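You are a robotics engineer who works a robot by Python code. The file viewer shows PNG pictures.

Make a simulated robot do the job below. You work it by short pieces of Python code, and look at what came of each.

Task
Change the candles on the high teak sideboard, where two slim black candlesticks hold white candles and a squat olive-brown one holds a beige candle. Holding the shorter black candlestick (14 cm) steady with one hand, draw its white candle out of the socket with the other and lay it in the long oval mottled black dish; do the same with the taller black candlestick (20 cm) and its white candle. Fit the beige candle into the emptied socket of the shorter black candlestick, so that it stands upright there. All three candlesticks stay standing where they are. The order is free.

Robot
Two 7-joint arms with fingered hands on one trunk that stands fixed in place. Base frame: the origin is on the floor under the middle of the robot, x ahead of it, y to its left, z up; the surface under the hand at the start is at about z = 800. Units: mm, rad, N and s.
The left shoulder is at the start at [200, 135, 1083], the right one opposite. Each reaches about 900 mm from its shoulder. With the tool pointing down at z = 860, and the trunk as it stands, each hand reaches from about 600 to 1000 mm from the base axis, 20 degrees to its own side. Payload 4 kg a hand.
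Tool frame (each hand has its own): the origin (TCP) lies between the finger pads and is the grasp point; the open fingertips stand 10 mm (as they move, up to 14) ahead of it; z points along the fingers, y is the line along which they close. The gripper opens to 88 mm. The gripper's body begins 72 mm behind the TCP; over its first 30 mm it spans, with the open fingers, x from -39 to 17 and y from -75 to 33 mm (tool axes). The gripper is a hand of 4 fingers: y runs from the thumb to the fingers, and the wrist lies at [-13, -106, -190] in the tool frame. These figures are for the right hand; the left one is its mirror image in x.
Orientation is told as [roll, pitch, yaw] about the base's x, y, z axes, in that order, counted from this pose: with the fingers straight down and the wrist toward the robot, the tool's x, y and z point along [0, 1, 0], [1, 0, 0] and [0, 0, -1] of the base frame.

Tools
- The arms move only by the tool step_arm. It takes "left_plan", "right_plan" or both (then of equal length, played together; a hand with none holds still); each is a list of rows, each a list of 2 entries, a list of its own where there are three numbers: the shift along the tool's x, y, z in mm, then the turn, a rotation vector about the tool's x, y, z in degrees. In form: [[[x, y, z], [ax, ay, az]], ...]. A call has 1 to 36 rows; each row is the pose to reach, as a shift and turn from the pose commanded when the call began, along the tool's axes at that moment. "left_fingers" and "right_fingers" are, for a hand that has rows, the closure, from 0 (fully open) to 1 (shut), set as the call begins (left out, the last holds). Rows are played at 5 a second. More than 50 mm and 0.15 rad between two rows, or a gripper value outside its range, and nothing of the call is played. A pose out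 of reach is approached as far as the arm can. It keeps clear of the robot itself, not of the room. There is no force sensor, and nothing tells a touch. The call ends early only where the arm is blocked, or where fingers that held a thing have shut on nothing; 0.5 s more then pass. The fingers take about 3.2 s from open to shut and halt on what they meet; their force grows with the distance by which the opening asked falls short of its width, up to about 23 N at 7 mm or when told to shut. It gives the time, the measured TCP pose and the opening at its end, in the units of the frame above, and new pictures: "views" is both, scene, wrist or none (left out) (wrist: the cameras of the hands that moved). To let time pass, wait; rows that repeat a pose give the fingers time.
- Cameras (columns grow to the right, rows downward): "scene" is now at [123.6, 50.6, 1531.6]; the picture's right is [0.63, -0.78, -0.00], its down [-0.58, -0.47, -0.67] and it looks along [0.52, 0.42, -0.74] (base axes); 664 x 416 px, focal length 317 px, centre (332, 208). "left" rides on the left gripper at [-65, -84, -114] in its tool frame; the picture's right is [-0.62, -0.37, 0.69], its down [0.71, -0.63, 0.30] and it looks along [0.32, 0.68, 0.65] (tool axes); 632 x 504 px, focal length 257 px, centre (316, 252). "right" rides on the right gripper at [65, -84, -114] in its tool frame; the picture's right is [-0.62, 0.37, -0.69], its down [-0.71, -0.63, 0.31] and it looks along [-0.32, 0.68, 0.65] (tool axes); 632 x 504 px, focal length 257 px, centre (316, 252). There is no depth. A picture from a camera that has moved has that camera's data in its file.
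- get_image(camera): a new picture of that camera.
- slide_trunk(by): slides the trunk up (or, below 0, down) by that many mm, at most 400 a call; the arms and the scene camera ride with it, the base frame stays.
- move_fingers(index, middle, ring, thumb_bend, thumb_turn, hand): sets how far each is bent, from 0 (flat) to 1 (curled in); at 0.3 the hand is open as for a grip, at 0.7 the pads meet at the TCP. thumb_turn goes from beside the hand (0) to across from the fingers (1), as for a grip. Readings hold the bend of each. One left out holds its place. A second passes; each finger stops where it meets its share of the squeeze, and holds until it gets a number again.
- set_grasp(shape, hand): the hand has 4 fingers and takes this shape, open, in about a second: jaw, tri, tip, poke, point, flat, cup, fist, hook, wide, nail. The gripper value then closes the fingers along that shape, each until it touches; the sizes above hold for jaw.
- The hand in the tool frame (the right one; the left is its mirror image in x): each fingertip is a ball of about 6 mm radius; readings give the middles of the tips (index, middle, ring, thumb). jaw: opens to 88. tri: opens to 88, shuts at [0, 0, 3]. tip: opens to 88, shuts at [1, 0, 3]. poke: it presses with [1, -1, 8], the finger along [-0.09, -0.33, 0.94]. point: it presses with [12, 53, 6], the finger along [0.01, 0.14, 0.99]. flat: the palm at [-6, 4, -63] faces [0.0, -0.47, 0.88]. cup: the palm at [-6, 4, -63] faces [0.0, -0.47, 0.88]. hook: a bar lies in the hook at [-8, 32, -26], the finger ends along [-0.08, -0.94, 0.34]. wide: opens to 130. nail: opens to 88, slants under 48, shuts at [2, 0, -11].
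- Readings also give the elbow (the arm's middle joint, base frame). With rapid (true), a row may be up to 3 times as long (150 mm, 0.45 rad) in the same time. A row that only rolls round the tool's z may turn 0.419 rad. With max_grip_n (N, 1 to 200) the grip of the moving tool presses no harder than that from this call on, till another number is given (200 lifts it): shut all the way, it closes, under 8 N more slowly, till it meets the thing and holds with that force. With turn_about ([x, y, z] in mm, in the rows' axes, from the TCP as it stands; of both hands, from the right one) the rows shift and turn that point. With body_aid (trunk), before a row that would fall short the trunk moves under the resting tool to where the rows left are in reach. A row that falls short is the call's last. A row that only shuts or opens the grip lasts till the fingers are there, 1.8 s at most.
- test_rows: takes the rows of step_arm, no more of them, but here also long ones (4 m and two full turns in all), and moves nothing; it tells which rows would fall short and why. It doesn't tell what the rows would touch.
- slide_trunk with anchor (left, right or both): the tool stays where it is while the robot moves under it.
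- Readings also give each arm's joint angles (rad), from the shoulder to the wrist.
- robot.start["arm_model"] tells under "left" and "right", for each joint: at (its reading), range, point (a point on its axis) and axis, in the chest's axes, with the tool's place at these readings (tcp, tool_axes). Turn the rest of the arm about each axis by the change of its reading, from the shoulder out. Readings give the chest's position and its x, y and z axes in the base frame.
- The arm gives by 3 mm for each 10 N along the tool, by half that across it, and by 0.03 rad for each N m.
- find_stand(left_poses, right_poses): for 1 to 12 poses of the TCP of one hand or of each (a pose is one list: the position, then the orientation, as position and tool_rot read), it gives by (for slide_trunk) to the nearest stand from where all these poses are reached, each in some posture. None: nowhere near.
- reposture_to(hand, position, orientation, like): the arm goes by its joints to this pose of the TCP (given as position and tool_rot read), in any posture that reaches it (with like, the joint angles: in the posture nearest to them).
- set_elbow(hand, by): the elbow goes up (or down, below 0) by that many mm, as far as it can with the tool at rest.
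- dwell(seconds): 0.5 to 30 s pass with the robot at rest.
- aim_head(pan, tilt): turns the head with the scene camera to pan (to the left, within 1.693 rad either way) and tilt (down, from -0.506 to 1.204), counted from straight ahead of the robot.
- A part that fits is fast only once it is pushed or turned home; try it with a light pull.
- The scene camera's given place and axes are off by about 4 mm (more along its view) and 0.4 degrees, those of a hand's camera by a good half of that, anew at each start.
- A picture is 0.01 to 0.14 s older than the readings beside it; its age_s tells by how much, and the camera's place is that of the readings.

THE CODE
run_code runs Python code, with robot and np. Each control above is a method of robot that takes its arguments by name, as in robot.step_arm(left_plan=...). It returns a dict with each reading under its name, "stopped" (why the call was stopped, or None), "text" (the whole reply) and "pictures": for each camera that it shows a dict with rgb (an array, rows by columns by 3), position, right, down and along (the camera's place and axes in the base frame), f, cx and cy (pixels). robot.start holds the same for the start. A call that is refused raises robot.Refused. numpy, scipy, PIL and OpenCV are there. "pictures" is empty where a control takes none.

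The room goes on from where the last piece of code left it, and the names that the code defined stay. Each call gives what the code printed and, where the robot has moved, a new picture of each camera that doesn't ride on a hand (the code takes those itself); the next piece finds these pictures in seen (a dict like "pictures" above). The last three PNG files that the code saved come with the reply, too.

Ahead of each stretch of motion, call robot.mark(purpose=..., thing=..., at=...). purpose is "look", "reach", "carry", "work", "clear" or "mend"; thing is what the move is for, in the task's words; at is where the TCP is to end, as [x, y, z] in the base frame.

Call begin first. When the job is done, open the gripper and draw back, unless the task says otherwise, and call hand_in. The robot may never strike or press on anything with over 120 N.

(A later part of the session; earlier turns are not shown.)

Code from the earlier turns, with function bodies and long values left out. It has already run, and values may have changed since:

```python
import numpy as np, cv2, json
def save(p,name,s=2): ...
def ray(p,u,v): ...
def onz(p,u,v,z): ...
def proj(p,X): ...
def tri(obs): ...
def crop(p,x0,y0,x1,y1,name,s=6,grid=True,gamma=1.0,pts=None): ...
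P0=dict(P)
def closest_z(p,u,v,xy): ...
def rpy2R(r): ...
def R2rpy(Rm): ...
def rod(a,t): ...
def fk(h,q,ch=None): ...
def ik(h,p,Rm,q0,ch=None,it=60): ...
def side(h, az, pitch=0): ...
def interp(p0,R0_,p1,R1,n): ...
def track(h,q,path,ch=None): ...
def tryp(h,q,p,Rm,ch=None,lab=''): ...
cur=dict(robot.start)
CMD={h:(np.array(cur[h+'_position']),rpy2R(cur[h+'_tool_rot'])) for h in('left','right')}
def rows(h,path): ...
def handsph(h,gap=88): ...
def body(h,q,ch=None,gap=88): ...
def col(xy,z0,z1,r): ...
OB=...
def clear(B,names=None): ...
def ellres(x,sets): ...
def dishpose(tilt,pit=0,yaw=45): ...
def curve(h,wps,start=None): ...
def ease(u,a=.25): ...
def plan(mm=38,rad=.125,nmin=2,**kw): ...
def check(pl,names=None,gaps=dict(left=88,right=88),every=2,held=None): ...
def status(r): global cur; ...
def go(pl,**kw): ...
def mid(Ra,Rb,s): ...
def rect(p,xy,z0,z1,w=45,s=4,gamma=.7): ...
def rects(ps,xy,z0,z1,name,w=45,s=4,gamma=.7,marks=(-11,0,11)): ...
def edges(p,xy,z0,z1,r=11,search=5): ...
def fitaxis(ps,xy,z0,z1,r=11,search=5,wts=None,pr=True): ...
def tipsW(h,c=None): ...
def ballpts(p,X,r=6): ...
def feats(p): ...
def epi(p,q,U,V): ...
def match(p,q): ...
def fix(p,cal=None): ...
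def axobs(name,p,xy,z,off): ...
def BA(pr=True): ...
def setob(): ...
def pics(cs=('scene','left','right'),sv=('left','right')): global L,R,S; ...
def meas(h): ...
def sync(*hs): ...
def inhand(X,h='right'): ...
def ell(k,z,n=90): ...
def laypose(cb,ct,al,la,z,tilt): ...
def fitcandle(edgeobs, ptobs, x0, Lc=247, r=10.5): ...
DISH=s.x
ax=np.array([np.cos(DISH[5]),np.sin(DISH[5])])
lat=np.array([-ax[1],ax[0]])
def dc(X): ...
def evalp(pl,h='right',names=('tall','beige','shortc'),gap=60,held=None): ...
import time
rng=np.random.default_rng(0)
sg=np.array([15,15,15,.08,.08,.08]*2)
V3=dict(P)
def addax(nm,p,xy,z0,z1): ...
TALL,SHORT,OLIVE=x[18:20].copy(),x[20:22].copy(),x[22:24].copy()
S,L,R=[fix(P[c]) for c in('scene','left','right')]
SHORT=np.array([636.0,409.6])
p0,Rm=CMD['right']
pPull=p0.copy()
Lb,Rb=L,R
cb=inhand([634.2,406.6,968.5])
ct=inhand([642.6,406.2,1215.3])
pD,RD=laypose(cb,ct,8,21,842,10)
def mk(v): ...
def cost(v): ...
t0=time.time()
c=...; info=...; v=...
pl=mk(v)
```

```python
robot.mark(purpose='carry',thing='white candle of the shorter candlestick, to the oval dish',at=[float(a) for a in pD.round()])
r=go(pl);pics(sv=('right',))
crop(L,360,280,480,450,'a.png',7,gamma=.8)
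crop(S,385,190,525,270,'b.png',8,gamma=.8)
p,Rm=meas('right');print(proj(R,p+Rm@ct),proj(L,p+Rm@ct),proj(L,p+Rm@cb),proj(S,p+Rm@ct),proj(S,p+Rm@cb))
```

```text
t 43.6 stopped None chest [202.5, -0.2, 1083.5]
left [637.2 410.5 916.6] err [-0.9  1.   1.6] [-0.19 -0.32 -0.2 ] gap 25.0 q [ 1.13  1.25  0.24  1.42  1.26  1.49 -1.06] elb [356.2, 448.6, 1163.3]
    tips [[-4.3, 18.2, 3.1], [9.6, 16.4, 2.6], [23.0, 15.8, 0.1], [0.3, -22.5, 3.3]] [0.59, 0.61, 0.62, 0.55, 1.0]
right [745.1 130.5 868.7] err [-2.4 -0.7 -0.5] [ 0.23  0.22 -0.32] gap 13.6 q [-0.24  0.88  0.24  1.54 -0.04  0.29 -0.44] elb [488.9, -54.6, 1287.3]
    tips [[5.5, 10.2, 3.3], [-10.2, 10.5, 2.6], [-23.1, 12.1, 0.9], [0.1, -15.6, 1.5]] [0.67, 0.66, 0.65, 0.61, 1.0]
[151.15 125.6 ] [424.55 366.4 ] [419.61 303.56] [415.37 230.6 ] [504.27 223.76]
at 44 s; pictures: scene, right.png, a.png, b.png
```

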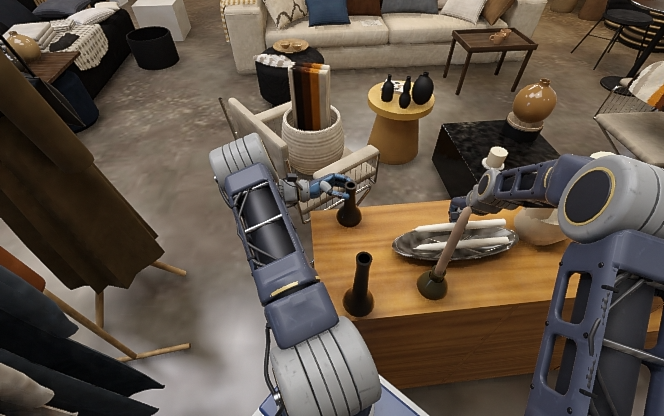

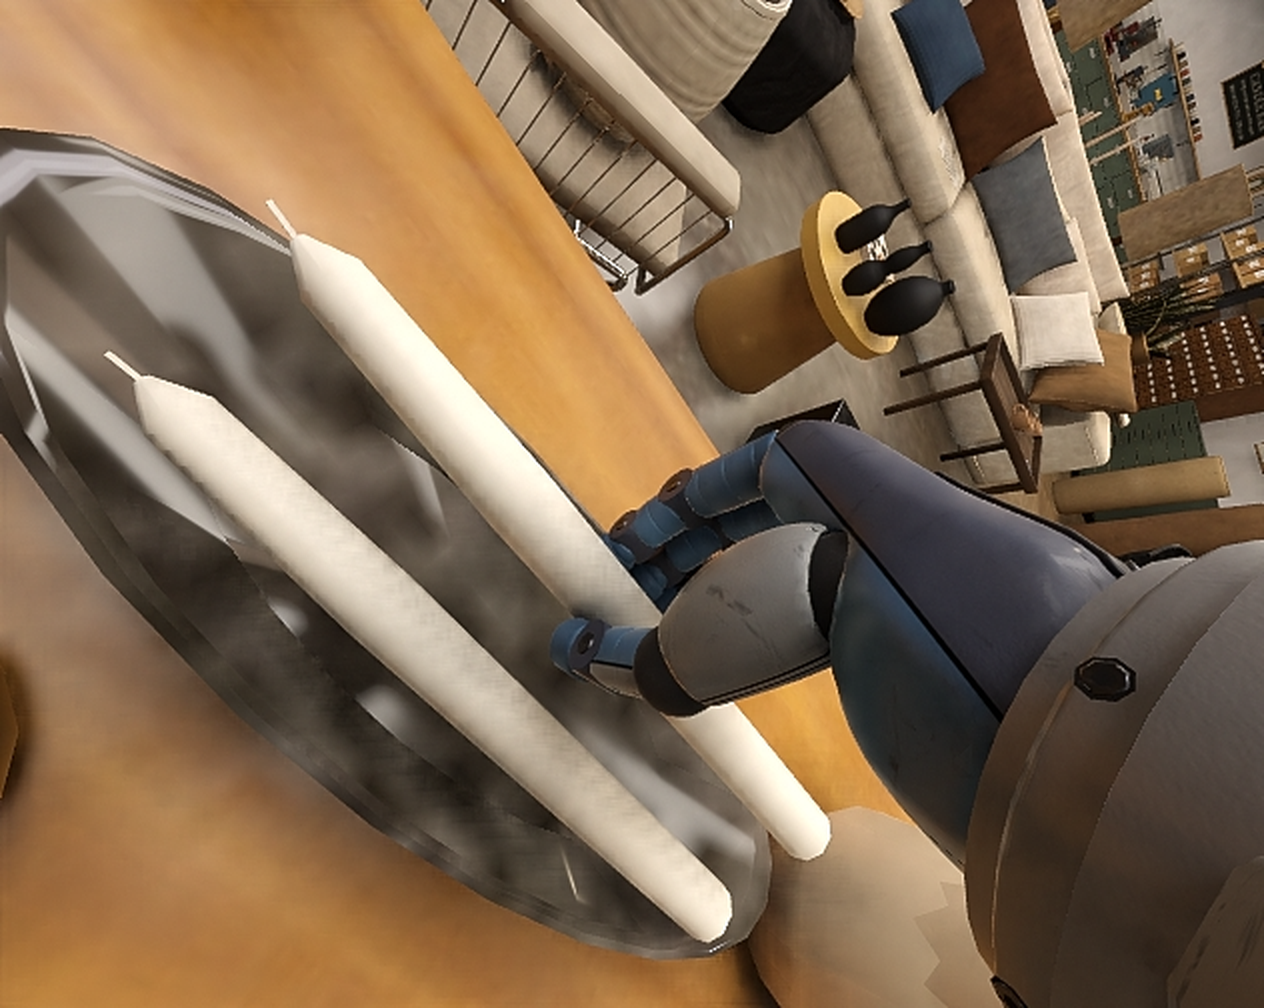

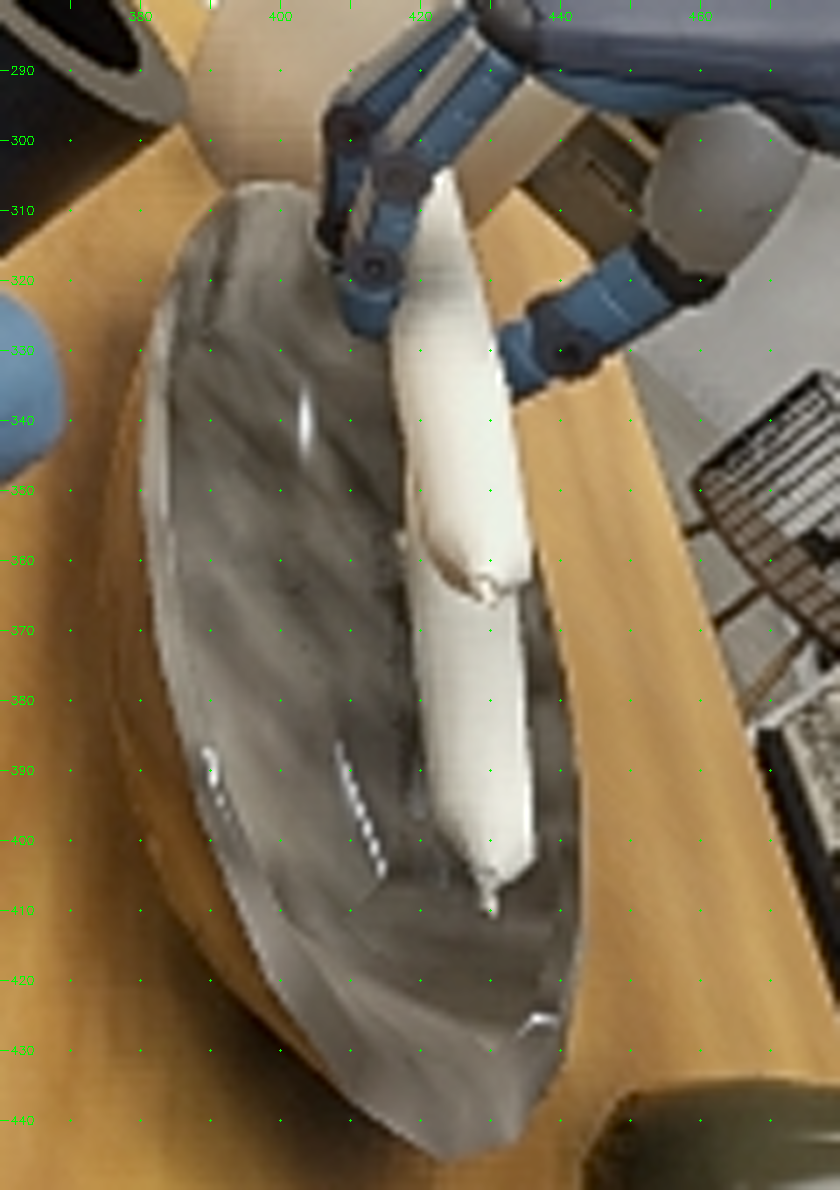

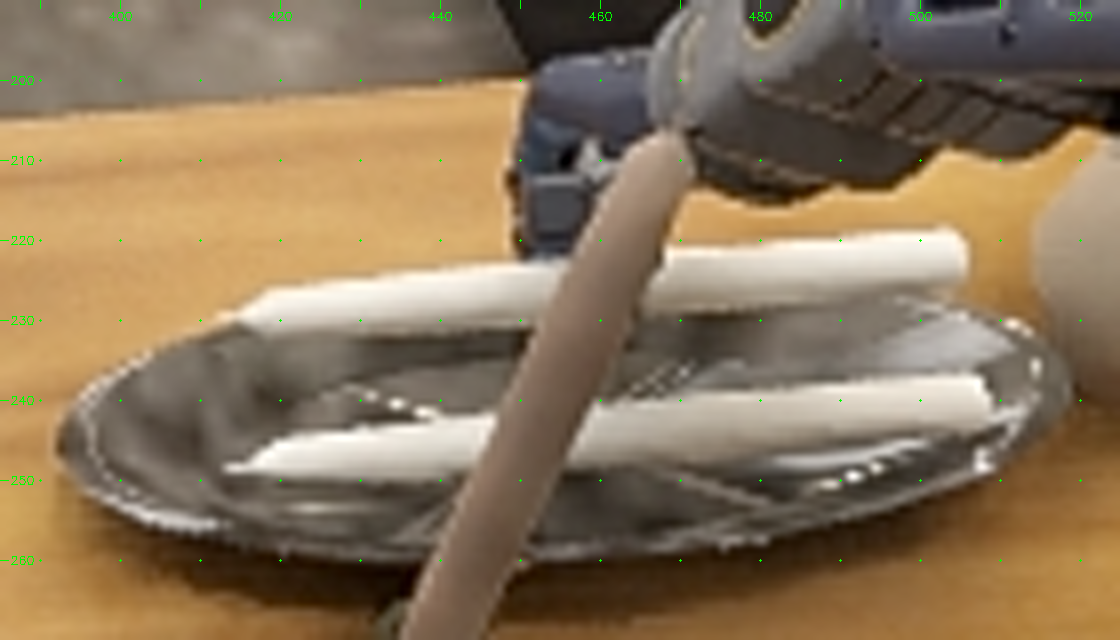

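```python
b,t=fitcandle([(R,np.array([(520,444),(590,523),(470,501),(550,590),(700,758),(770,739),(770,836)])/2,1)],[(R,(147.7,119),'t',1),(L,(429,363),'t',.5),(S,(415,229.8),'t',.2),(S,(505,222.5),'b',.2),(R,(405.5,417.5),'b',.5)],np.r_[p+Rm@cb,p+Rm@ct])
print(dc(b),dc(t),inhand(b),inhand(t),'c1',dc(onz(R,70,189,841)),dc(onz(R,355,459,841)))
cb,ct=inhand(b),inhand(t);sync('right')
pD,RD=laypose(cb,ct,7,24,841.5,10)
print([dc(v) for v in np.array(cur['right_fingertips'])@RD.T+pD])
pl=plan(mm=7,rad=.05,right=[(pD+[0,0,12],RD),(pD,RD)])
print(evalp(pl,names=('beige',),gap=20))
r=go(pl);pics(sv=('right',))
crop(L,360,280,480,450,'a.png',7,gamma=.8)
print([dc(v) for v in tipsW('right')])
```

```text
res [-0.  -1.3 -0.2 -0.5 -0.3  0.2  0.9  0.5  0.2 -0.1 -0.  -1.  -0.2 -0.6  0.1 -0.3  0.  -0.   0.3 -0.  -0.1 -0.3  0. ]
[129.7  19.5 873.1] [-117.3   17.6  875.5] [-131.17   -5.62    1.94] [115.39  -0.16 -11.63] c1 [-116.5  -17.5  841. ] [134.1 -19.6 841. ]
[array([ -6.2,  35.1, 830.5]), array([  9.4,  36. , 832. ]), array([ 22.2,  38.2, 834. ]), array([ -0.3,  10.1, 837.1])]
({'beige': 31}, array([-0.27,  0.96,  0.21,  1.5 , -0.04,  0.24, -0.44]), np.float64(0.01))
t 45.3 stopped None chest [202.0, 1.2, 1082.8]
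left [637.2 410.5 916.6] err [-0.9  1.   1.6] [-0.11 -0.43 -0.32] gap 25.0 q [ 1.13  1.25  0.24  1.42  1.26  1.49 -1.06] elb [361.0, 450.9, 1164.5]
    tips [[-4.3, 18.2, 3.1], [9.6, 16.4, 2.6], [23.0, 15.8, 0.1], [0.3, -22.5, 3.3]] [0.59, 0.61, 0.62, 0.55, 1.0]
right [749.9 135.8 841.6] err [0.3 2.  5.8] [ 0.05 -0.04  0.43] gap 13.4 q [-0.26  0.95  0.22  1.5  -0.05  0.26 -0.44] elb [501.8, -48.3, 1267.4]
    tips [[5.7, 8.8, 2.9], [-8.8, 9.8, 3.3], [-24.1, 12.4, -0.6], [0.1, -16.7, 2.5]] [0.68, 0.67, 0.65, 0.61, 1.0]
[array([ -7.7,  35.3, 836.9]), array([  6.8,  36.8, 837.1]), array([ 21.7,  40.6, 841.3]), array([ -1.4,  10.5, 842. ])]
at 45 s; pictures: scene, right.png, a.png
```

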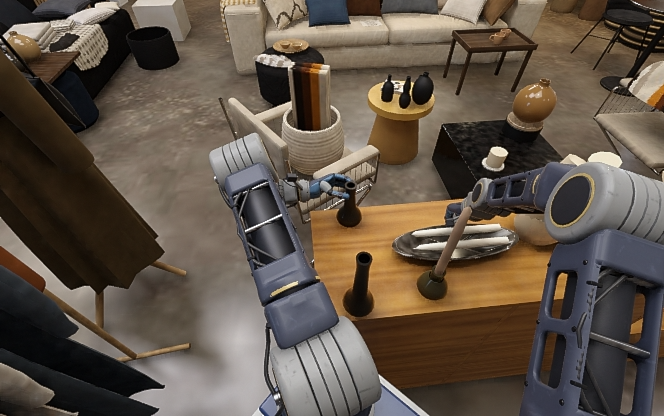

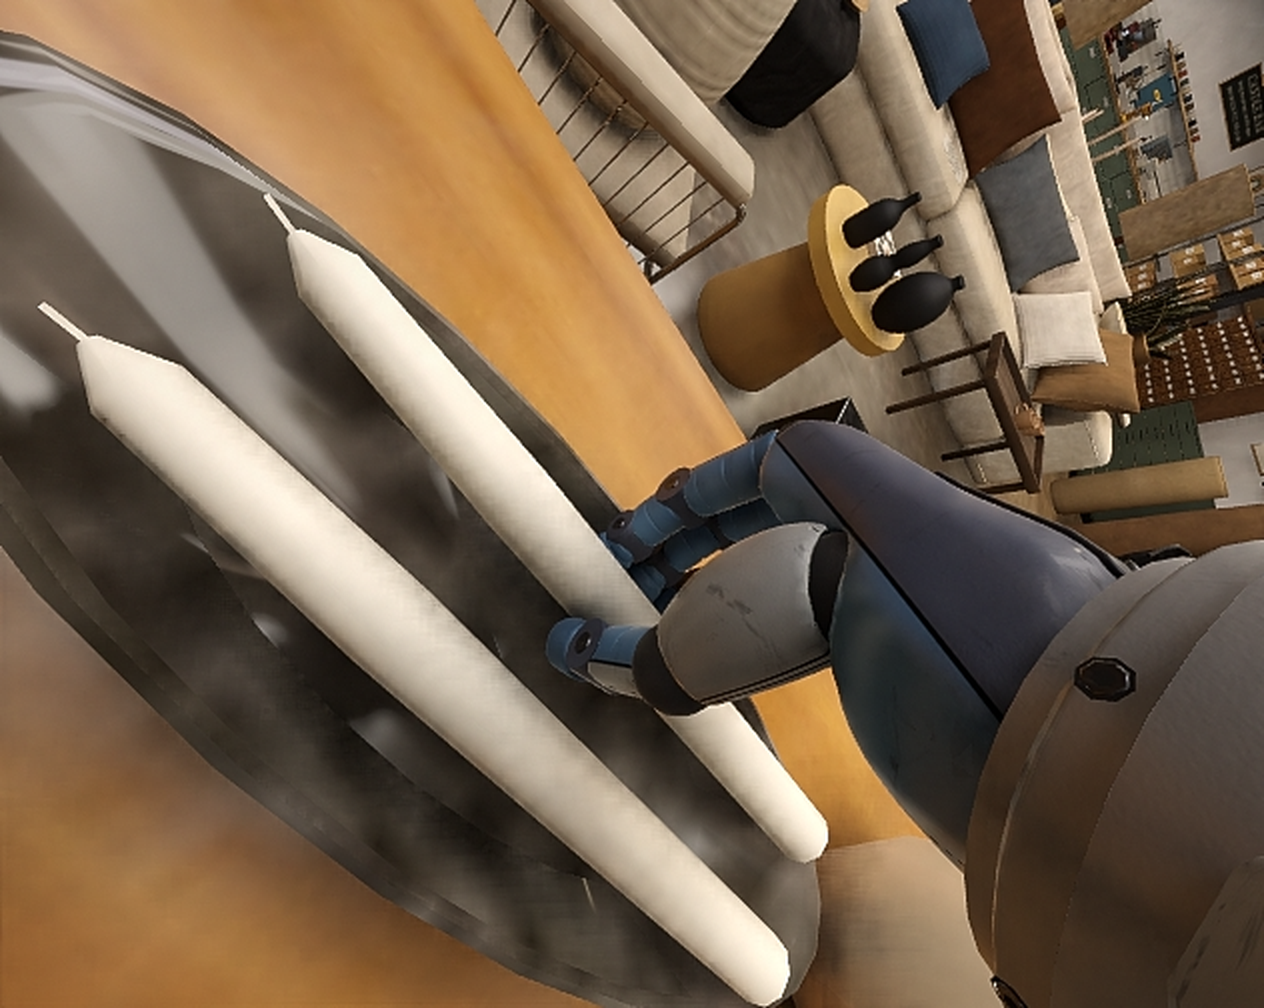

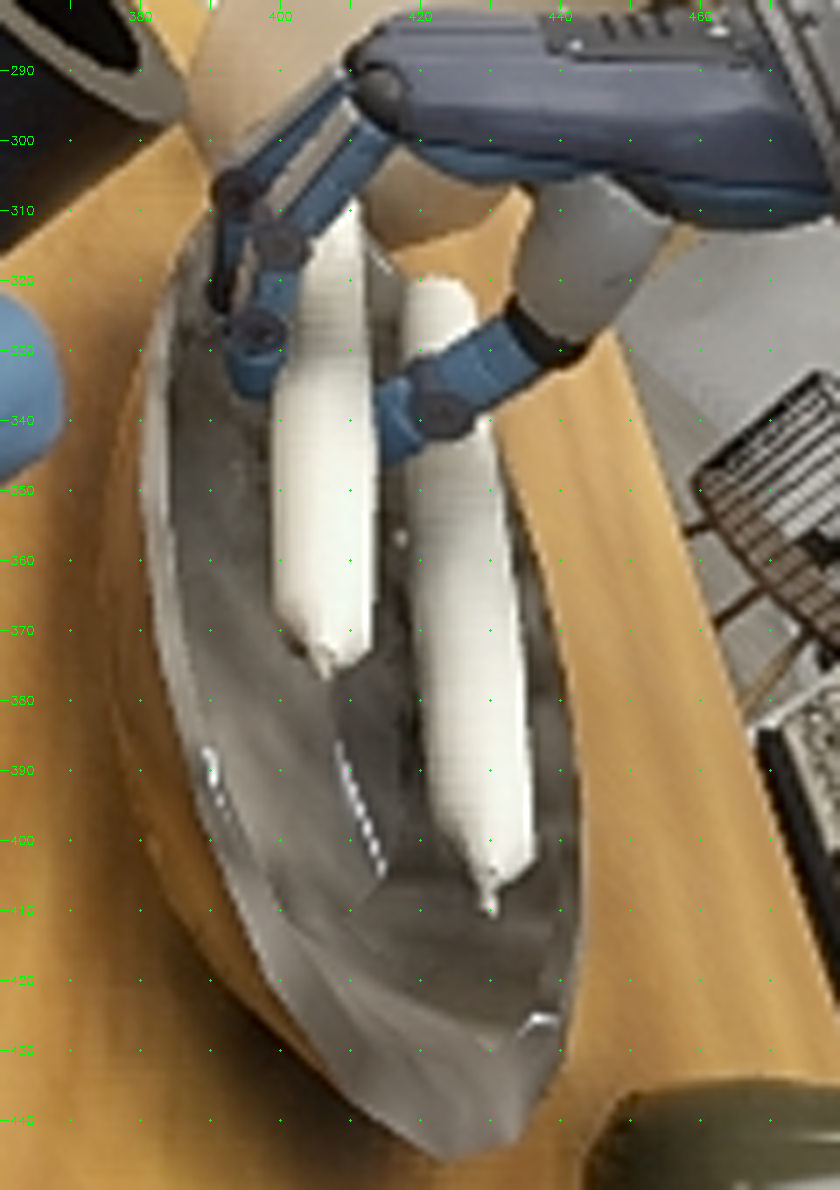

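```python
p0,Rm=CMD['right']
r=go({'right':[(p0+[0,0,z],Rm) for z in (4,7.5)]})
p0,Rm=CMD['right']
r=go({'right':[(p0+[0,0,z],Rm) for z in (.7,1.4,2,2.2)]},right_fingers=.69);pics(sv=('right',))
crop(L,360,280,480,450,'a.png',7,gamma=.8)
print([dc(v) for v in tipsW('right')])
```

```text
t 46.2 stopped None chest [202.3, 1.2, 1082.4]
left [637.2 410.5 916.6] err [-0.9  1.   1.6] [-0.23 -0.39 -0.15] gap 25.0 q [ 1.13  1.25  0.24  1.42  1.26  1.49 -1.06] elb [360.7, 451.2, 1164.5]
    tips [[-4.3, 18.2, 3.1], [9.6, 16.4, 2.6], [23.0, 15.8, 0.1], [0.3, -22.5, 3.3]] [0.59, 0.61, 0.62, 0.55, 1.0]
right [751.  134.  843.4] err [1.4 0.2 0.1] [-0.12  0.12  0.49] gap 13.9 q [-0.26  0.94  0.22  1.51 -0.05  0.26 -0.44] elb [500.1, -48.1, 1267.7]
    tips [[5.8, 10.6, 2.7], [-8.7, 11.1, 3.0], [-24.1, 12.4, -0.6], [1.4, -16.4, 2.0]] [0.66, 0.66, 0.65, 0.61, 1.0]
t 47.7 stopped None chest [202.2, 1.2, 1082.5]
left [637.2 410.5 916.6] err [-0.9  1.   1.6] [-0.12 -0.37 -0.2 ] gap 25.0 q [ 1.13  1.25  0.24  1.42  1.26  1.49 -1.06] elb [360.7, 451.2, 1164.5]
    tips [[-4.3, 18.2, 3.1], [9.6, 16.4, 2.6], [23.0, 15.8, 0.1], [0.3, -22.5, 3.3]] [0.59, 0.61, 0.62, 0.55, 1.0]
right [749.9 135.4 845.4] err [ 0.3  1.6 -0.1] [-0.16  0.24  0.36] gap 29.4 q [-0.27  0.94  0.22  1.51 -0.05  0.26 -0.43] elb [499.8, -47.4, 1269.8]
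    tips [[6.7, 19.0, 2.8], [-9.5, 19.4, 2.5], [-23.3, 20.4, 0.4], [0.7, -20.0, 1.5]] [0.58, 0.57, 0.57, 0.57, 1.0]
[array([ -8.7,  45. , 838.9]), array([  7.4,  46.1, 839.9]), array([ 21.1,  48. , 842.5]), array([ -1.7,   7.1, 847.5])]
at 48 s; pictures: scene, right.png, a.png
```

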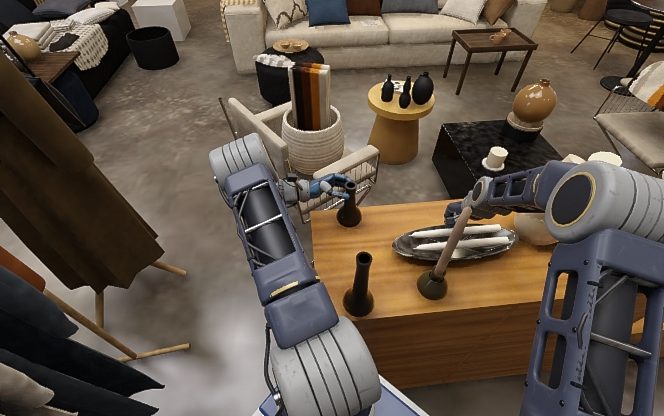

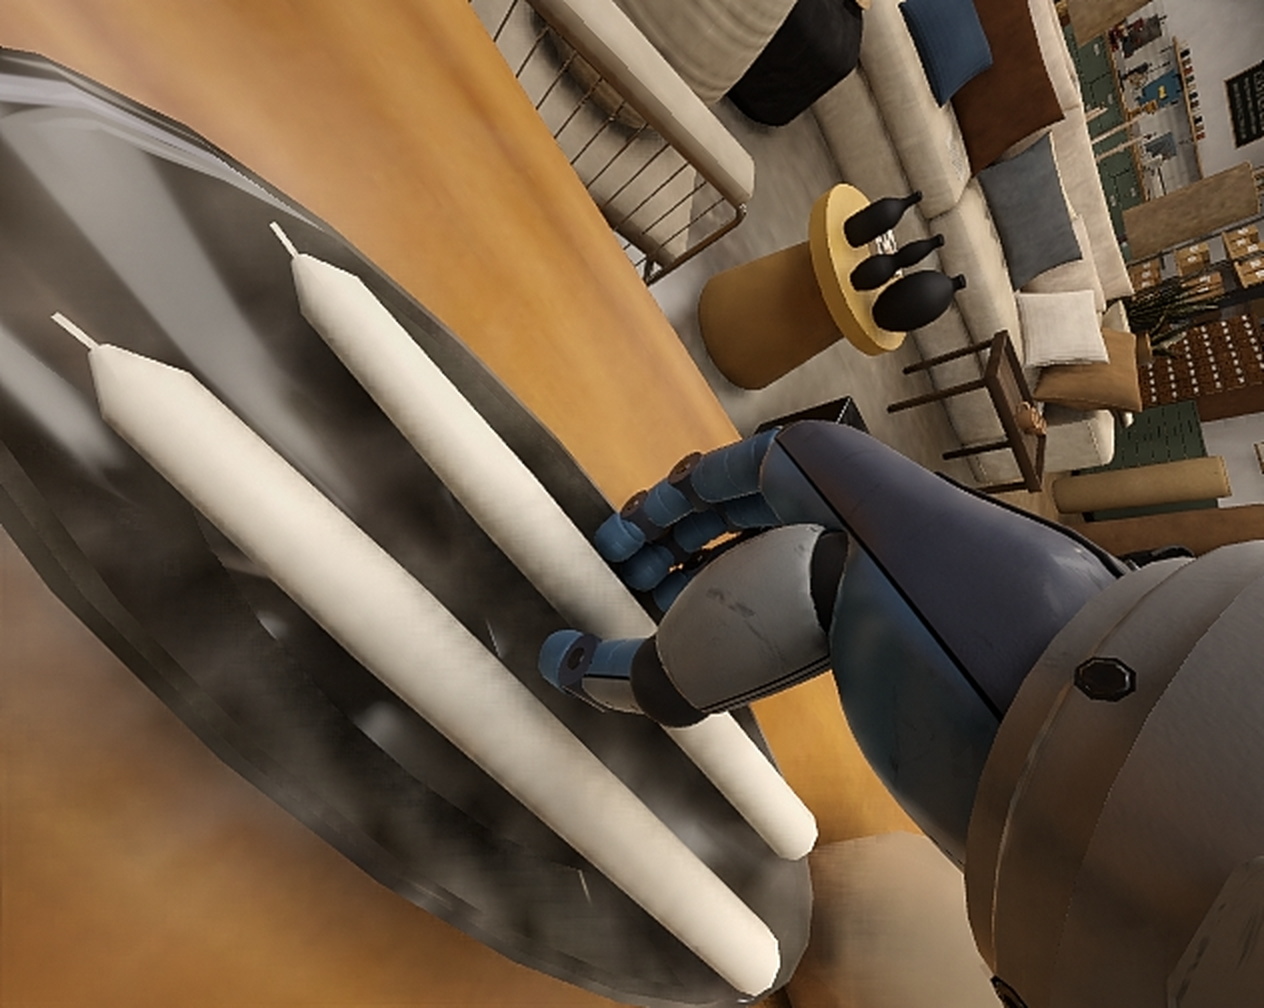

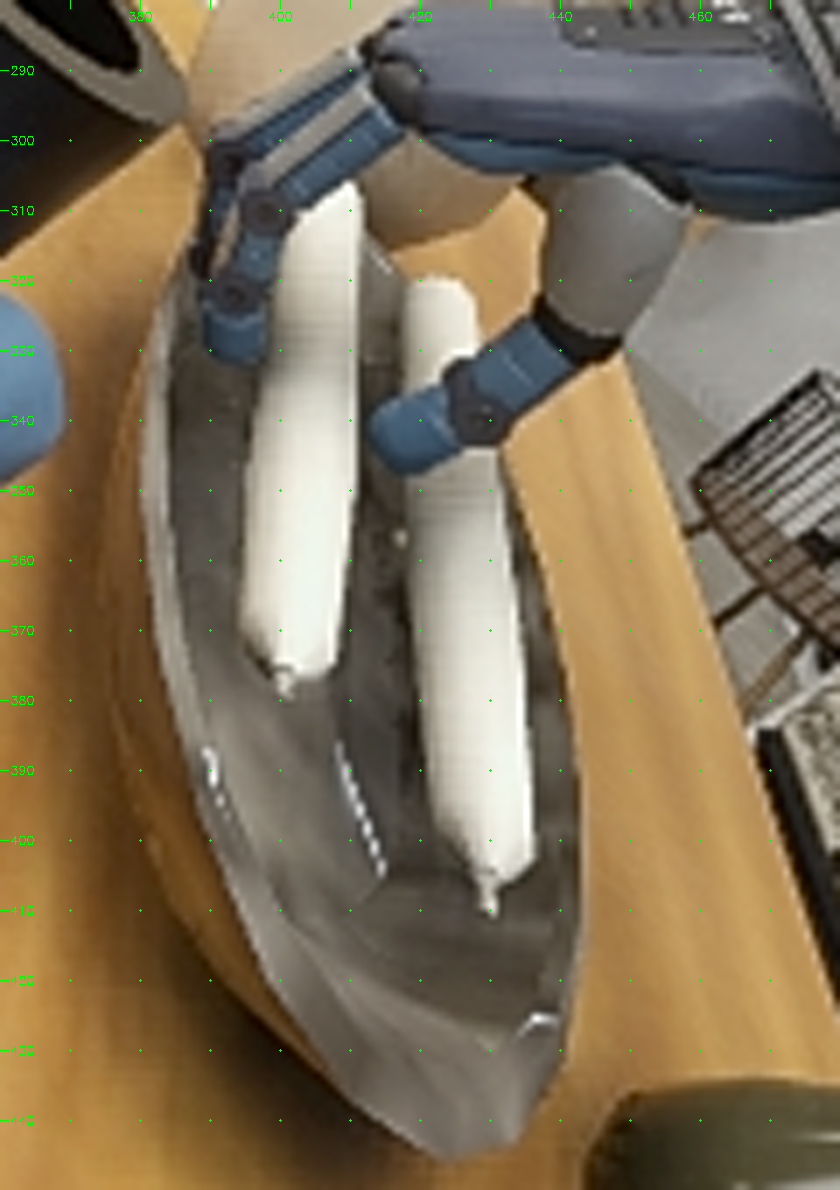

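```python
print('c2',dc(onz(R,148.5,129,841)),dc(onz(R,399,419,841)))
OB['c2']=np.array([np.r_[DISH[:2]+ax*a+lat*26,841,11] for a in np.linspace(-120,130,30)])
OB['dish']=np.array([np.r_[e,8] for e in ell(.97,823)])
for k in('tallc','shortc','lhand'):OB.pop(k,None)
sync('left','right')
RRo=side('right',115,2);gRo=np.r_[OLIVE,970]+RRo[:,1]*2.8-RRo[:,2]*.3
qr=tryp('right',cur['right_joint angles'],gRo,RRo);BR=body('right',qr,gap=45);print(clear(BR))
for az in(-130,-115,-100):
  for pit in(15,25,35):
    Rm=side('left',az,pit);q=tryp('left',cur['left_joint angles'],np.r_[OLIVE,869],Rm,lab=f'{az} {pit}');B=body('left',q,gap=60)
    D=np.linalg.norm(B[:,None,:3]-BR[None,:,:3],axis=2)-B[:,None,3]-BR[None,:,3]
    print('    ',clear(B),int(D.min()),int((B[:,2]-B[:,3]).min()))
rects([fix(P0['left']),L,fix(V3['left']),S],OLIVE,790,900,'a.png',s=4,w=45)
```

```text
c2 [-116.4   24.4  841. ] [133.8  23.8 841. ]
 right e0.000 [ 0.95  1.75  1.31  2.16  0.37  0.14 -0.69] elb [ 436. -400. 1011.] wr [ 569. -111.  964.]
{'tall': (152, 12), 'short': (266, 8), 'olive': (55, 8), 'beige': (6, 12), 'vase': (216, 20), 'c1': (105, 8), 'c2': (133, 8), 'dish': (107, 11)}
-130 15 left e0.000 [ 0.64  1.16  0.3   1.76  0.89  1.27 -1.37] elb [ 483.  332. 1196.] wr [620. 316. 906.]
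     {'tall': (99, 42), 'short': (24, 26), 'olive': (-2, 8), 'beige': (17, 0), 'vase': (239, 11), 'c1': (0, 21), 'c2': (21, 22), 'dish': (13, 11)} 44 838
-130 25 left e0.000 [ 0.63  1.06  0.3   1.84  0.9   1.15 -1.46] elb [ 475.  322. 1227.] wr [614. 309. 938.]
     {'tall': (94, 27), 'short': (32, 26), 'olive': (0, 8), 'beige': (17, 0), 'vase': (239, 11), 'c1': (13, 20), 'c2': (36, 22), 'dish': (21, 10)} 34 839
-130 35 left e0.000 [ 0.62  0.97  0.3   1.92  0.93  1.02 -1.56] elb [ 465.  311. 1257.] wr [605. 298. 968.]
     {'tall': (82, 27), 'short': (50, 26), 'olive': (1, 8), 'beige': (17, 0), 'vase': (239, 11), 'c1': (25, 11), 'c2': (50, 21), 'dish': (28, 10)} 22 841
-115 15 left e0.000 [ 0.75  1.12  0.33  1.95  1.11  1.13 -1.52] elb [ 458.  357. 1207.] wr [564. 319. 906.]
     {'tall': (72, 27), 'short': (45, 26), 'olive': (-2, 8), 'beige': (17, 0), 'vase': (253, 1), 'c1': (2, 20), 'c2': (32, 21), 'dish': (14, 10)} 46 838
-115 25 left e0.000 [ 0.73  1.03  0.33  2.02  1.15  1.01 -1.61] elb [ 452.  344. 1239.] wr [561. 311. 938.]
     {'tall': (65, 27), 'short': (54, 26), 'olive': (0, 8), 'beige': (17, 0), 'vase': (253, 1), 'c1': (12, 11), 'c2': (42, 21), 'dish': (20, 10)} 36 839
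-115 35 left e0.000 [ 0.71  0.94  0.33  2.09  1.21  0.88 -1.72] elb [ 444.  330. 1268.] wr [554. 298. 968.]
     {'tall': (60, 27), 'short': (72, 26), 'olive': (1, 8), 'beige': (17, 0), 'vase': (253, 5), 'c1': (21, 11), 'c2': (54, 20), 'dish': (25, 9)} 24 841
-100 15 left e0.000 [ 0.85  1.12  0.37  2.13  1.4   1.03 -1.75] elb [ 435.  380. 1210.] wr [510. 307. 906.]
     {'tall': (41, 27), 'short': (92, 26), 'olive': (-2, 8), 'beige': (17, 0), 'vase': (257, 0), 'c1': (5, 20), 'c2': (43, 20), 'dish': (14, 11)} 47 838
-100 25 left e0.000 [ 0.82  1.02  0.37  2.2   1.48  0.91 -1.85] elb [ 431.  364. 1243.] wr [508. 298. 938.]
     {'tall': (37, 26), 'short': (99, 26), 'olive': (0, 8), 'beige': (17, 0), 'vase': (256, 0), 'c1': (12, 11), 'c2': (49, 20), 'dish': (20, 10)} 38 839
-100 35 left e0.000 [ 0.79  0.92  0.38  2.26  1.59  0.8  -1.98] elb [ 426.  345. 1273.] wr [506. 284. 968.]
     {'tall': (26, 26), 'short': (114, 26), 'olive': (1, 8), 'beige': (17, 0), 'vase': (256, 0), 'c1': (21, 11), 'c2': (55, 11), 'dish': (23, 9)} 28 841
n [-0.74 -0.67] dist 402.0
n [-0.99 -0.11] dist 404.0
n [-0.99 -0.11] dist 452.0
n [ 0.11 -0.99] dist 466.0
at 48 s; pictures: a.png
```

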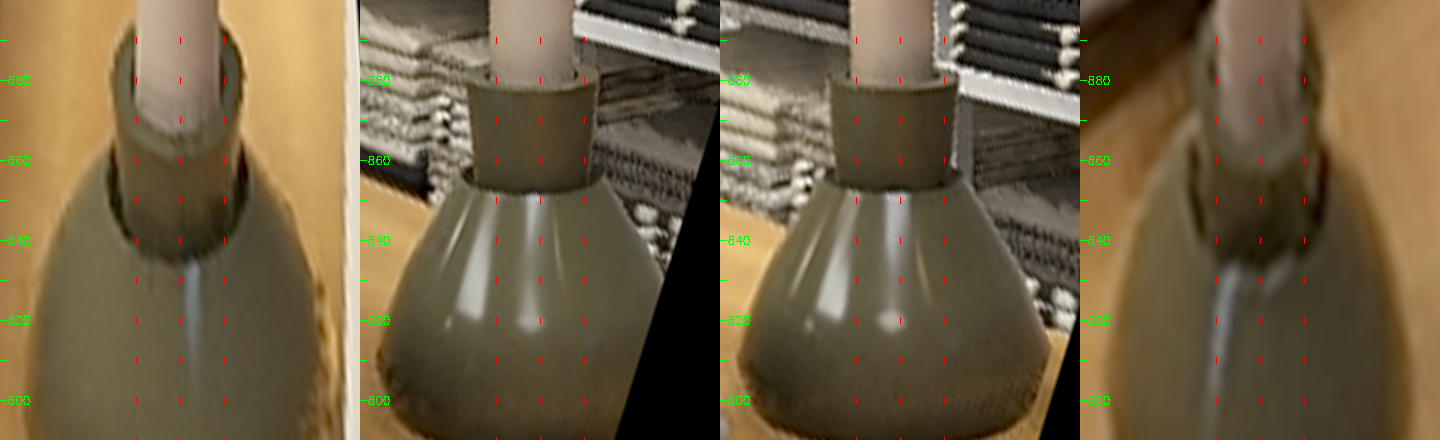

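```python
OLIVE=np.array([582.6,105.3]);setob()
RRo=side('right',115,1);gRo=np.r_[OLIVE,982]+RRo[:,1]*2.8-RRo[:,2]*.3;preRo=gRo-RRo[:,2]*40
RLo=side('left',-112,36);gLo=np.r_[OLIVE,869]+RLo[:,1]*2+RLo[:,2]*.5;preLo=gLo-RLo[:,2]*40
pr0,Rr0=CMD['right'];pl0,Rl0=CMD['left']
def mk(v,nmin=18): return plan(mm=38,rad=.125,nmin=nmin,right=[(pr0+[0,0,30],Rr0),(v[:3],rpy2R(v[3:6])),(preRo,RRo)])
def cost(v):
    pl=mk(v);m,q,dq=evalp(pl,names=('beige','vase'),gap=55)
    return max(0,30-m['beige'])*2+max(0,60-m['vase'])+60*dq+len(pl['right'])*1.5+40*abs(q[2]-0.1),(len(pl['right']),m,q,dq)
v=np.r_[690,50,1000,R2rpy(mid(Rr0,RRo,.4))+[0,.3,.2]];c,info=cost(v);print(c,info);t0=time.time()
while time.time()-t0<15:
    v2=v+sg[:6]*rng.normal(size=6)*(rng.random(6)<.5);c2,i2=cost(v2)
    if c2<c:v,c,info=v2,c2,i2
print(v,c,info)
plL=[CMD['left']]*4+plan(nmin=19,left=[(pl0+[-3,6,62],Rl0),((618,290,1005),mid(Rl0,RLo,.55)),(preLo,RLo)])['left']
plR=mk(v,len(plL))['right'];plL=[CMD['left']]*(len(plR)-len(plL))+plL
pl=dict(left=plL,right=plR)
check(pl,gaps=dict(left=62,right=40),every=1)
```

```text
rray([ 0.86,  1.33,  1.03,  2.11,  1.22,  0.59, -1.34]), np.float64(0.13))
[ 673.38   76.12 1068.96    0.1     0.39    0.46] 74.42084207930654 (31, {'beige': 30, 'vase': 128}, array([ 0.53,  1.01,  0.59,  2.11,  1.54,  1.07, -1.47]), np.float64(0.14))
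rows 31
0 l [637. 410. 917.] [ 1.13  1.25  0.24  1.42  1.26  1.49 -1.05] {'short': (9, 12), 'shortc': (23, 0)} LR 204 low 850
0 r [750. 135. 847.] [-0.27  0.94  0.22  1.5  -0.05  0.27 -0.44] {'beige': (31, 32), 'c1': (3, 12), 'c2': (7, 0), 'dish': (3, 0)} LR 204 low 833
1 l [637. 410. 917.] [ 1.13  1.25  0.24  1.42  1.26  1.49 -1.05] {'short': (9, 12), 'shortc': (23, 0)} LR 204 low 850
1 r [750. 135. 853.] [-0.27  0.93  0.22  1.5  -0.05  0.28 -0.43] {'beige': (31, 32), 'c1': (6, 12), 'c2': (8, 0), 'dish': (9, 0)} LR 204 low 839
2 l [637. 410. 917.] [ 1.13  1.25  0.24  1.42  1.26  1.49 -1.05] {'short': (9, 12), 'shortc': (23, 0)} LR 204 low 850
2 r [750. 135. 863.] [-0.26  0.91  0.22  1.51 -0.04  0.3  -0.43] {'beige': (33, 32), 'c1': (13, 12), 'c2': (11, 0), 'dish': (18, 0)} LR 204 low 849
3 l [637. 410. 917.] [ 1.13  1.25  0.24  1.42  1.26  1.49 -1.05] {'short': (9, 12), 'shortc': (23, 0)} LR 205 low 850
3 r [750. 135. 876.] [-0.26  0.88  0.22  1.51 -0.04  0.32 -0.43] {'beige': (37, 32), 'c1': (24, 12), 'c2': (20, 0), 'dish': (31, 0)} LR 205 low 862
4 l [637. 410. 917.] [ 1.13  1.25  0.24  1.42  1.26  1.49 -1.05] {'short': (9, 12), 'shortc': (23, 0)} LR 205 low 850
4 r [749. 134. 894.] [-0.26  0.85  0.22  1.51 -0.04  0.36 -0.42] {'beige': (41, 31), 'c1': (40, 12), 'c2': (34, 0), 'dish': (49, 0)} LR 205 low 880
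5 l [637. 410. 917.] [ 1.13  1.25  0.24  1.42  1.26  1.49 -1.05] {'short': (9, 12), 'shortc': (23, 0)} LR 206 low 850
5 r [745. 130. 918.] [-0.27  0.8   0.21  1.52 -0.03  0.41 -0.39] {'beige': (41, 27), 'c2': (54, 0)} LR 206 low 903
6 l [637. 410. 917.] [ 1.13  1.25  0.24  1.42  1.26  1.49 -1.05] {'short': (9, 12), 'shortc': (23, 0)} LR 207 low 850
6 r [737. 123. 947.] [-0.28  0.73  0.18  1.53 -0.01  0.48 -0.35] {'beige': (37, 27)} LR 207 low 932
7 l [637. 410. 917.] [ 1.13  1.25  0.24  1.42  1.26  1.49 -1.05] {'short': (9, 12), 'shortc': (23, 0)} LR 208 low 850
7 r [725. 112. 982.] [-0.3   0.65  0.15  1.54 -0.    0.58 -0.28] {'beige': (31, 27)} LR 208 low 965
8 l [637. 410. 917.] [ 1.13  1.25  0.24  1.42  1.26  1.49 -1.05] {'short': (9, 12), 'shortc': (23, 0)} LR 210 low 850
8 r [ 710.  100. 1014.] [-0.32  0.58  0.11  1.55  0.01  0.68 -0.21] {'beige': (40, 27)} LR 210 low 997
9 l [637. 410. 917.] [ 1.13  1.25  0.24  1.42  1.26  1.49 -1.05] {'short': (9, 12), 'shortc': (23, 0)} LR 212 low 850
9 r [ 696.   89. 1042.] [-0.32  0.52  0.09  1.55  0.02  0.77 -0.15] {'beige': (59, 27)} LR 212 low 1023
10 l [637. 410. 917.] [ 1.13  1.25  0.24  1.42  1.26  1.49 -1.05] {'short': (9, 12), 'shortc': (23, 0)} LR 213 low 850
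10 r [ 684.   80. 1061.] [-0.31  0.48  0.08  1.56  0.05  0.84 -0.1 ] {} LR 213 low 1041
11 l [637. 410. 917.] [ 1.13  1.25  0.24  1.42  1.26  1.49 -1.05] {'short': (9, 12), 'shortc': (23, 0)} LR 214 low 850
11 r [ 674.   76. 1069.] [-0.29  0.45  0.09  1.58  0.08  0.86 -0.1 ] {} LR 214 low 1048
12 l [637. 411. 920.] [ 1.13  1.24  0.24  1.42  1.26  1.49 -1.05] {'short': (9, 12), 'shortc': (21, 12)} LR 216 low 853
12 r [ 667.   75. 1069.] [-0.26  0.44  0.1   1.61  0.13  0.85 -0.11] {'beige': (55, 12)} LR 216 low 1047
13 l [637. 413. 931.] [ 1.13  1.22  0.24  1.43  1.26  1.5  -1.03] {'short': (9, 12), 'shortc': (17, 12)} LR 216 low 864
13 r [ 660.   75. 1069.] [-0.23  0.42  0.12  1.65  0.19  0.84 -0.14] {'beige': (50, 12)} LR 216 low 1045
14 l [636. 415. 949.] [ 1.14  1.18  0.24  1.45  1.26  1.5  -1.01] {'short': (12, 8), 'shortc': (17, 12)} LR 217 low 882
14 r [ 654.   74. 1068.] [-0.18  0.41  0.15  1.68  0.26  0.83 -0.17] {'beige': (45, 12)} LR 217 low 1044
15 l [635. 416. 969.] [ 1.15  1.13  0.25  1.47  1.27  1.51 -0.99] {'short': (14, 8), 'shortc': (18, 12)} LR 217 low 903
15 r [ 647.   73. 1067.] [-0.14  0.4   0.18  1.72  0.34  0.81 -0.22] {'beige': (41, 12)} LR 217 low 1041
16 l [633. 415. 982.] [ 1.15  1.1   0.25  1.49  1.27  1.51 -0.98] {'short': (19, 8), 'shortc': (16, 0)} LR 218 low 916
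16 r [ 641.   73. 1066.] [-0.08  0.39  0.21  1.76  0.44  0.8  -0.27] {'beige': (37, 12)} LR 218 low 1039
17 l [631. 400. 990.] [ 1.13  1.06  0.25  1.54  1.24  1.5  -1.02] {'short': (22, 8), 'shortc': (13, 1)} LR 218 low 932
17 r [ 635.   72. 1064.] [-0.02  0.39  0.25  1.8   0.54  0.79 -0.34] {'beige': (34, 12)} LR 218 low 1035
18 l [627. 372. 997.] [ 1.1   0.99  0.25  1.6   1.2   1.47 -1.08] {'short': (22, 10), 'shortc': (2, 2)} LR 217 low 952
18 r [ 630.   72. 1061.] [ 0.05  0.39  0.29  1.85  0.66  0.78 -0.43] {'beige': (31, 12)} LR 217 low 1031
19 l [ 624.  339. 1002.] [ 1.06  0.92  0.25  1.68  1.15  1.43 -1.14] {'short': (29, 20), 'shortc': (-21, 17)} LR 215 low 972
19 r [ 624.   71. 1056.] [ 0.12  0.41  0.33  1.9   0.79  0.77 -0.53] {'beige': (29, 12)} LR 215 low 1025
20 l [ 620.  307. 1005.] [ 1.02  0.86  0.25  1.75  1.12  1.38 -1.2 ] {'short': (41, 21), 'shortc': (-14, 21)} LR 201 low 976
20 r [ 620.   71. 1051.] [ 0.2   0.43  0.38  1.95  0.92  0.77 -0.65] {'beige': (28, 12)} LR 201 low 1019
21 l [ 617.  281. 1005.] [ 0.99  0.81  0.26  1.81  1.1   1.33 -1.24] {'short': (54, 21), 'shortc': (7, 21)} LR 173 low 976
21 r [ 615.   71. 1044.] [ 0.28  0.47  0.43  2.    1.06  0.79 -0.78] {'beige': (27, 12)} LR 173 low 1011
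22 l [ 614.  257. 1000.] [ 0.95  0.78  0.27  1.86  1.09  1.28 -1.29] {'shortc': (13, 24)} LR 148 low 971
22 r [ 611.   70. 1036.] [ 0.35  0.53  0.48  2.05  1.2   0.81 -0.92] {'beige': (27, 12)} LR 148 low 1002
23 l [611. 234. 990.] [ 0.92  0.76  0.28  1.91  1.09  1.23 -1.33] {'shortc': (17, 24)} LR 125 low 962
23 r [ 608.   70. 1026.] [ 0.41  0.61  0.52  2.08  1.32  0.85 -1.06] {'beige': (27, 12)} LR 125 low 992
24 l [607. 212. 976.] [ 0.88  0.76  0.29  1.95  1.09  1.17 -1.39] {'tallc': (56, 43), 'shortc': (22, 26)} LR 104 low 948
24 r [ 606.   70. 1017.] [ 0.45  0.69  0.55  2.11  1.41  0.89 -1.18] {'beige': (27, 12)} LR 104 low 983
25 l [604. 190. 957.] [ 0.85  0.77  0.3   1.99  1.1   1.1  -1.45] {'tallc': (48, 44), 'shortc': (23, 26)} LR 84 low 929
25 r [ 604.   70. 1008.] [ 0.48  0.77  0.56  2.12  1.47  0.94 -1.28] {'beige': (27, 12)} LR 84 low 974
26 l [601. 169. 936.] [ 0.82  0.8   0.31  2.03  1.12  1.03 -1.51] {'beige': (52, 0), 'c1': (57, 8), 'tallc': (39, 44), 'shortc': (30, 26)} LR 66 low 909
26 r [603.  70. 999.] [ 0.5   0.85  0.57  2.13  1.5   0.98 -1.36] {'beige': (27, 12)} LR 66 low 966
27 l [599. 154. 918.] [ 0.79  0.83  0.32  2.05  1.14  0.97 -1.56] {'olive': (50, 4), 'beige': (40, 0), 'c1': (42, 8), 'tallc': (32, 44), 'shortc': (38, 26)} LR 58 low 890
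27 r [603.  70. 992.] [ 0.51  0.91  0.58  2.12  1.52  1.02 -1.41] {'beige': (26, 12)} LR 58 low 949
28 l [598. 143. 904.] [ 0.77  0.85  0.33  2.06  1.16  0.93 -1.6 ] {'olive': (37, 12), 'beige': (33, 0), 'c1': (34, 8), 'c2': (56, 11), 'dish': (45, 8), 'tallc': (26, 44), 'shortc': (46, 26)} LR 56 low 876
28 r [602.  70. 987.] [ 0.52  0.96  0.58  2.12  1.53  1.05 -1.44] {'beige': (26, 12)} LR 56 low 934
29 l [597. 136. 895.] [ 0.76  0.87  0.33  2.06  1.17  0.91 -1.63] {'olive': (28, 12), 'beige': (29, 12), 'c1': (30, 9), 'c2': (50, 11), 'dish': (37, 8), 'tallc': (23, 44), 'shortc': (51, 26)} LR 55 low 868
29 r [602.  70. 984.] [ 0.52  0.99  0.58  2.11  1.54  1.07 -1.46] {'beige': (26, 12)} LR 55 low 924
30 l [596. 134. 892.] [ 0.76  0.88  0.34  2.07  1.17  0.9  -1.64] {'olive': (25, 12), 'beige': (27, 12), 'c1': (28, 9), 'c2': (49, 11), 'dish': (34, 8), 'tallc': (22, 44), 'shortc': (52, 26)} LR 55 low 865
30 r [602.  70. 983.] [ 0.53  1.    0.59  2.11  1.54  1.07 -1.47] {'beige': (26, 12)} LR 55 low 921
every row is in reach
left fingertips at the last pose, as now bent (base frame): [[612.0, 120.0, 894.0], [613.0, 128.0, 883.0], [617.0, 138.0, 873.0], [575.0, 138.0, 890.0]]
right fingertips at the last pose, as now bent (base frame): [[617.0, 80.0, 988.0], [619.0, 80.0, 973.0], [620.0, 78.0, 959.0], [582.0, 63.0, 983.0]]
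at 48 s; pictures: scene
```

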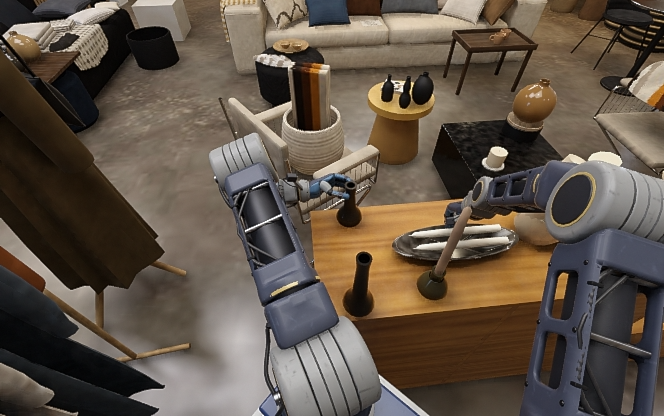

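```python
for k in('tallc','shortc'):OB.pop(k,None)
robot.mark(purpose='reach',thing='beige candle and squat olive-brown candlestick',at=[float(a) for a in gRo.round()])
r=go(pl,left_fingers=.3,right_fingers=.4);pics(sv=('left','right'))
rects([S,L,R],OLIVE,830,1120,'a.png',s=4)
for z in (890,940,1000): fitaxis([S,L,R],OLIVE,z,z+30,r=10.5,search=3,wts=[.3,1,1])
```

```text
t 54.3 stopped None chest [200.9, 0.6, 1081.4]
left [597.2 129.8 891.5] err [ 0.8 -4.4 -0.7] [-0.06  0.09  0.11] gap 63.2 q [ 0.76  0.88  0.34  2.07  1.19  0.89 -1.64] elb [426.1, 328.8, 1286.9]
right [601.2  67.4 983.6] err [-1.  -2.6  0.9] [-0.13 -0.44 -0.31] gap 51.9 q [ 0.53  1.    0.59  2.12  1.55  1.07 -1.48] elb [486.5, -276.2, 1253.1]
    tips [[5.3, 32.4, 2.9], [-9.0, 32.4, 2.3], [-22.3, 33.1, -0.4], [0.8, -32.0, 3.7]] [0.46, 0.46, 0.46, 0.47, 1.0]
n [ 0.11 -0.99] dist 467.0
n [-0.93 -0.36] dist 113.0
n [ 1.   -0.06] dist 176.0
z 890 920 xy [581.14 105.4 ] offs [-0.35  1.35 -1.45] res [-0.08  0.02  0.02] widths [20.6 20.2 20.6]
z 940 970 xy [581.15 105.47] offs [-0.6   1.35 -1.4 ] res [-0.27  0.06  0.06] widths [20.1 20.2 20.9]
z 1000 1030 xy [581.06 105.56] offs [-0.45  1.35 -1.55] res [-0.02  0.    0.  ] widths [19.6 20.2 20.6]
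at 54 s; pictures: scene, left.png, right.png, a.png
```

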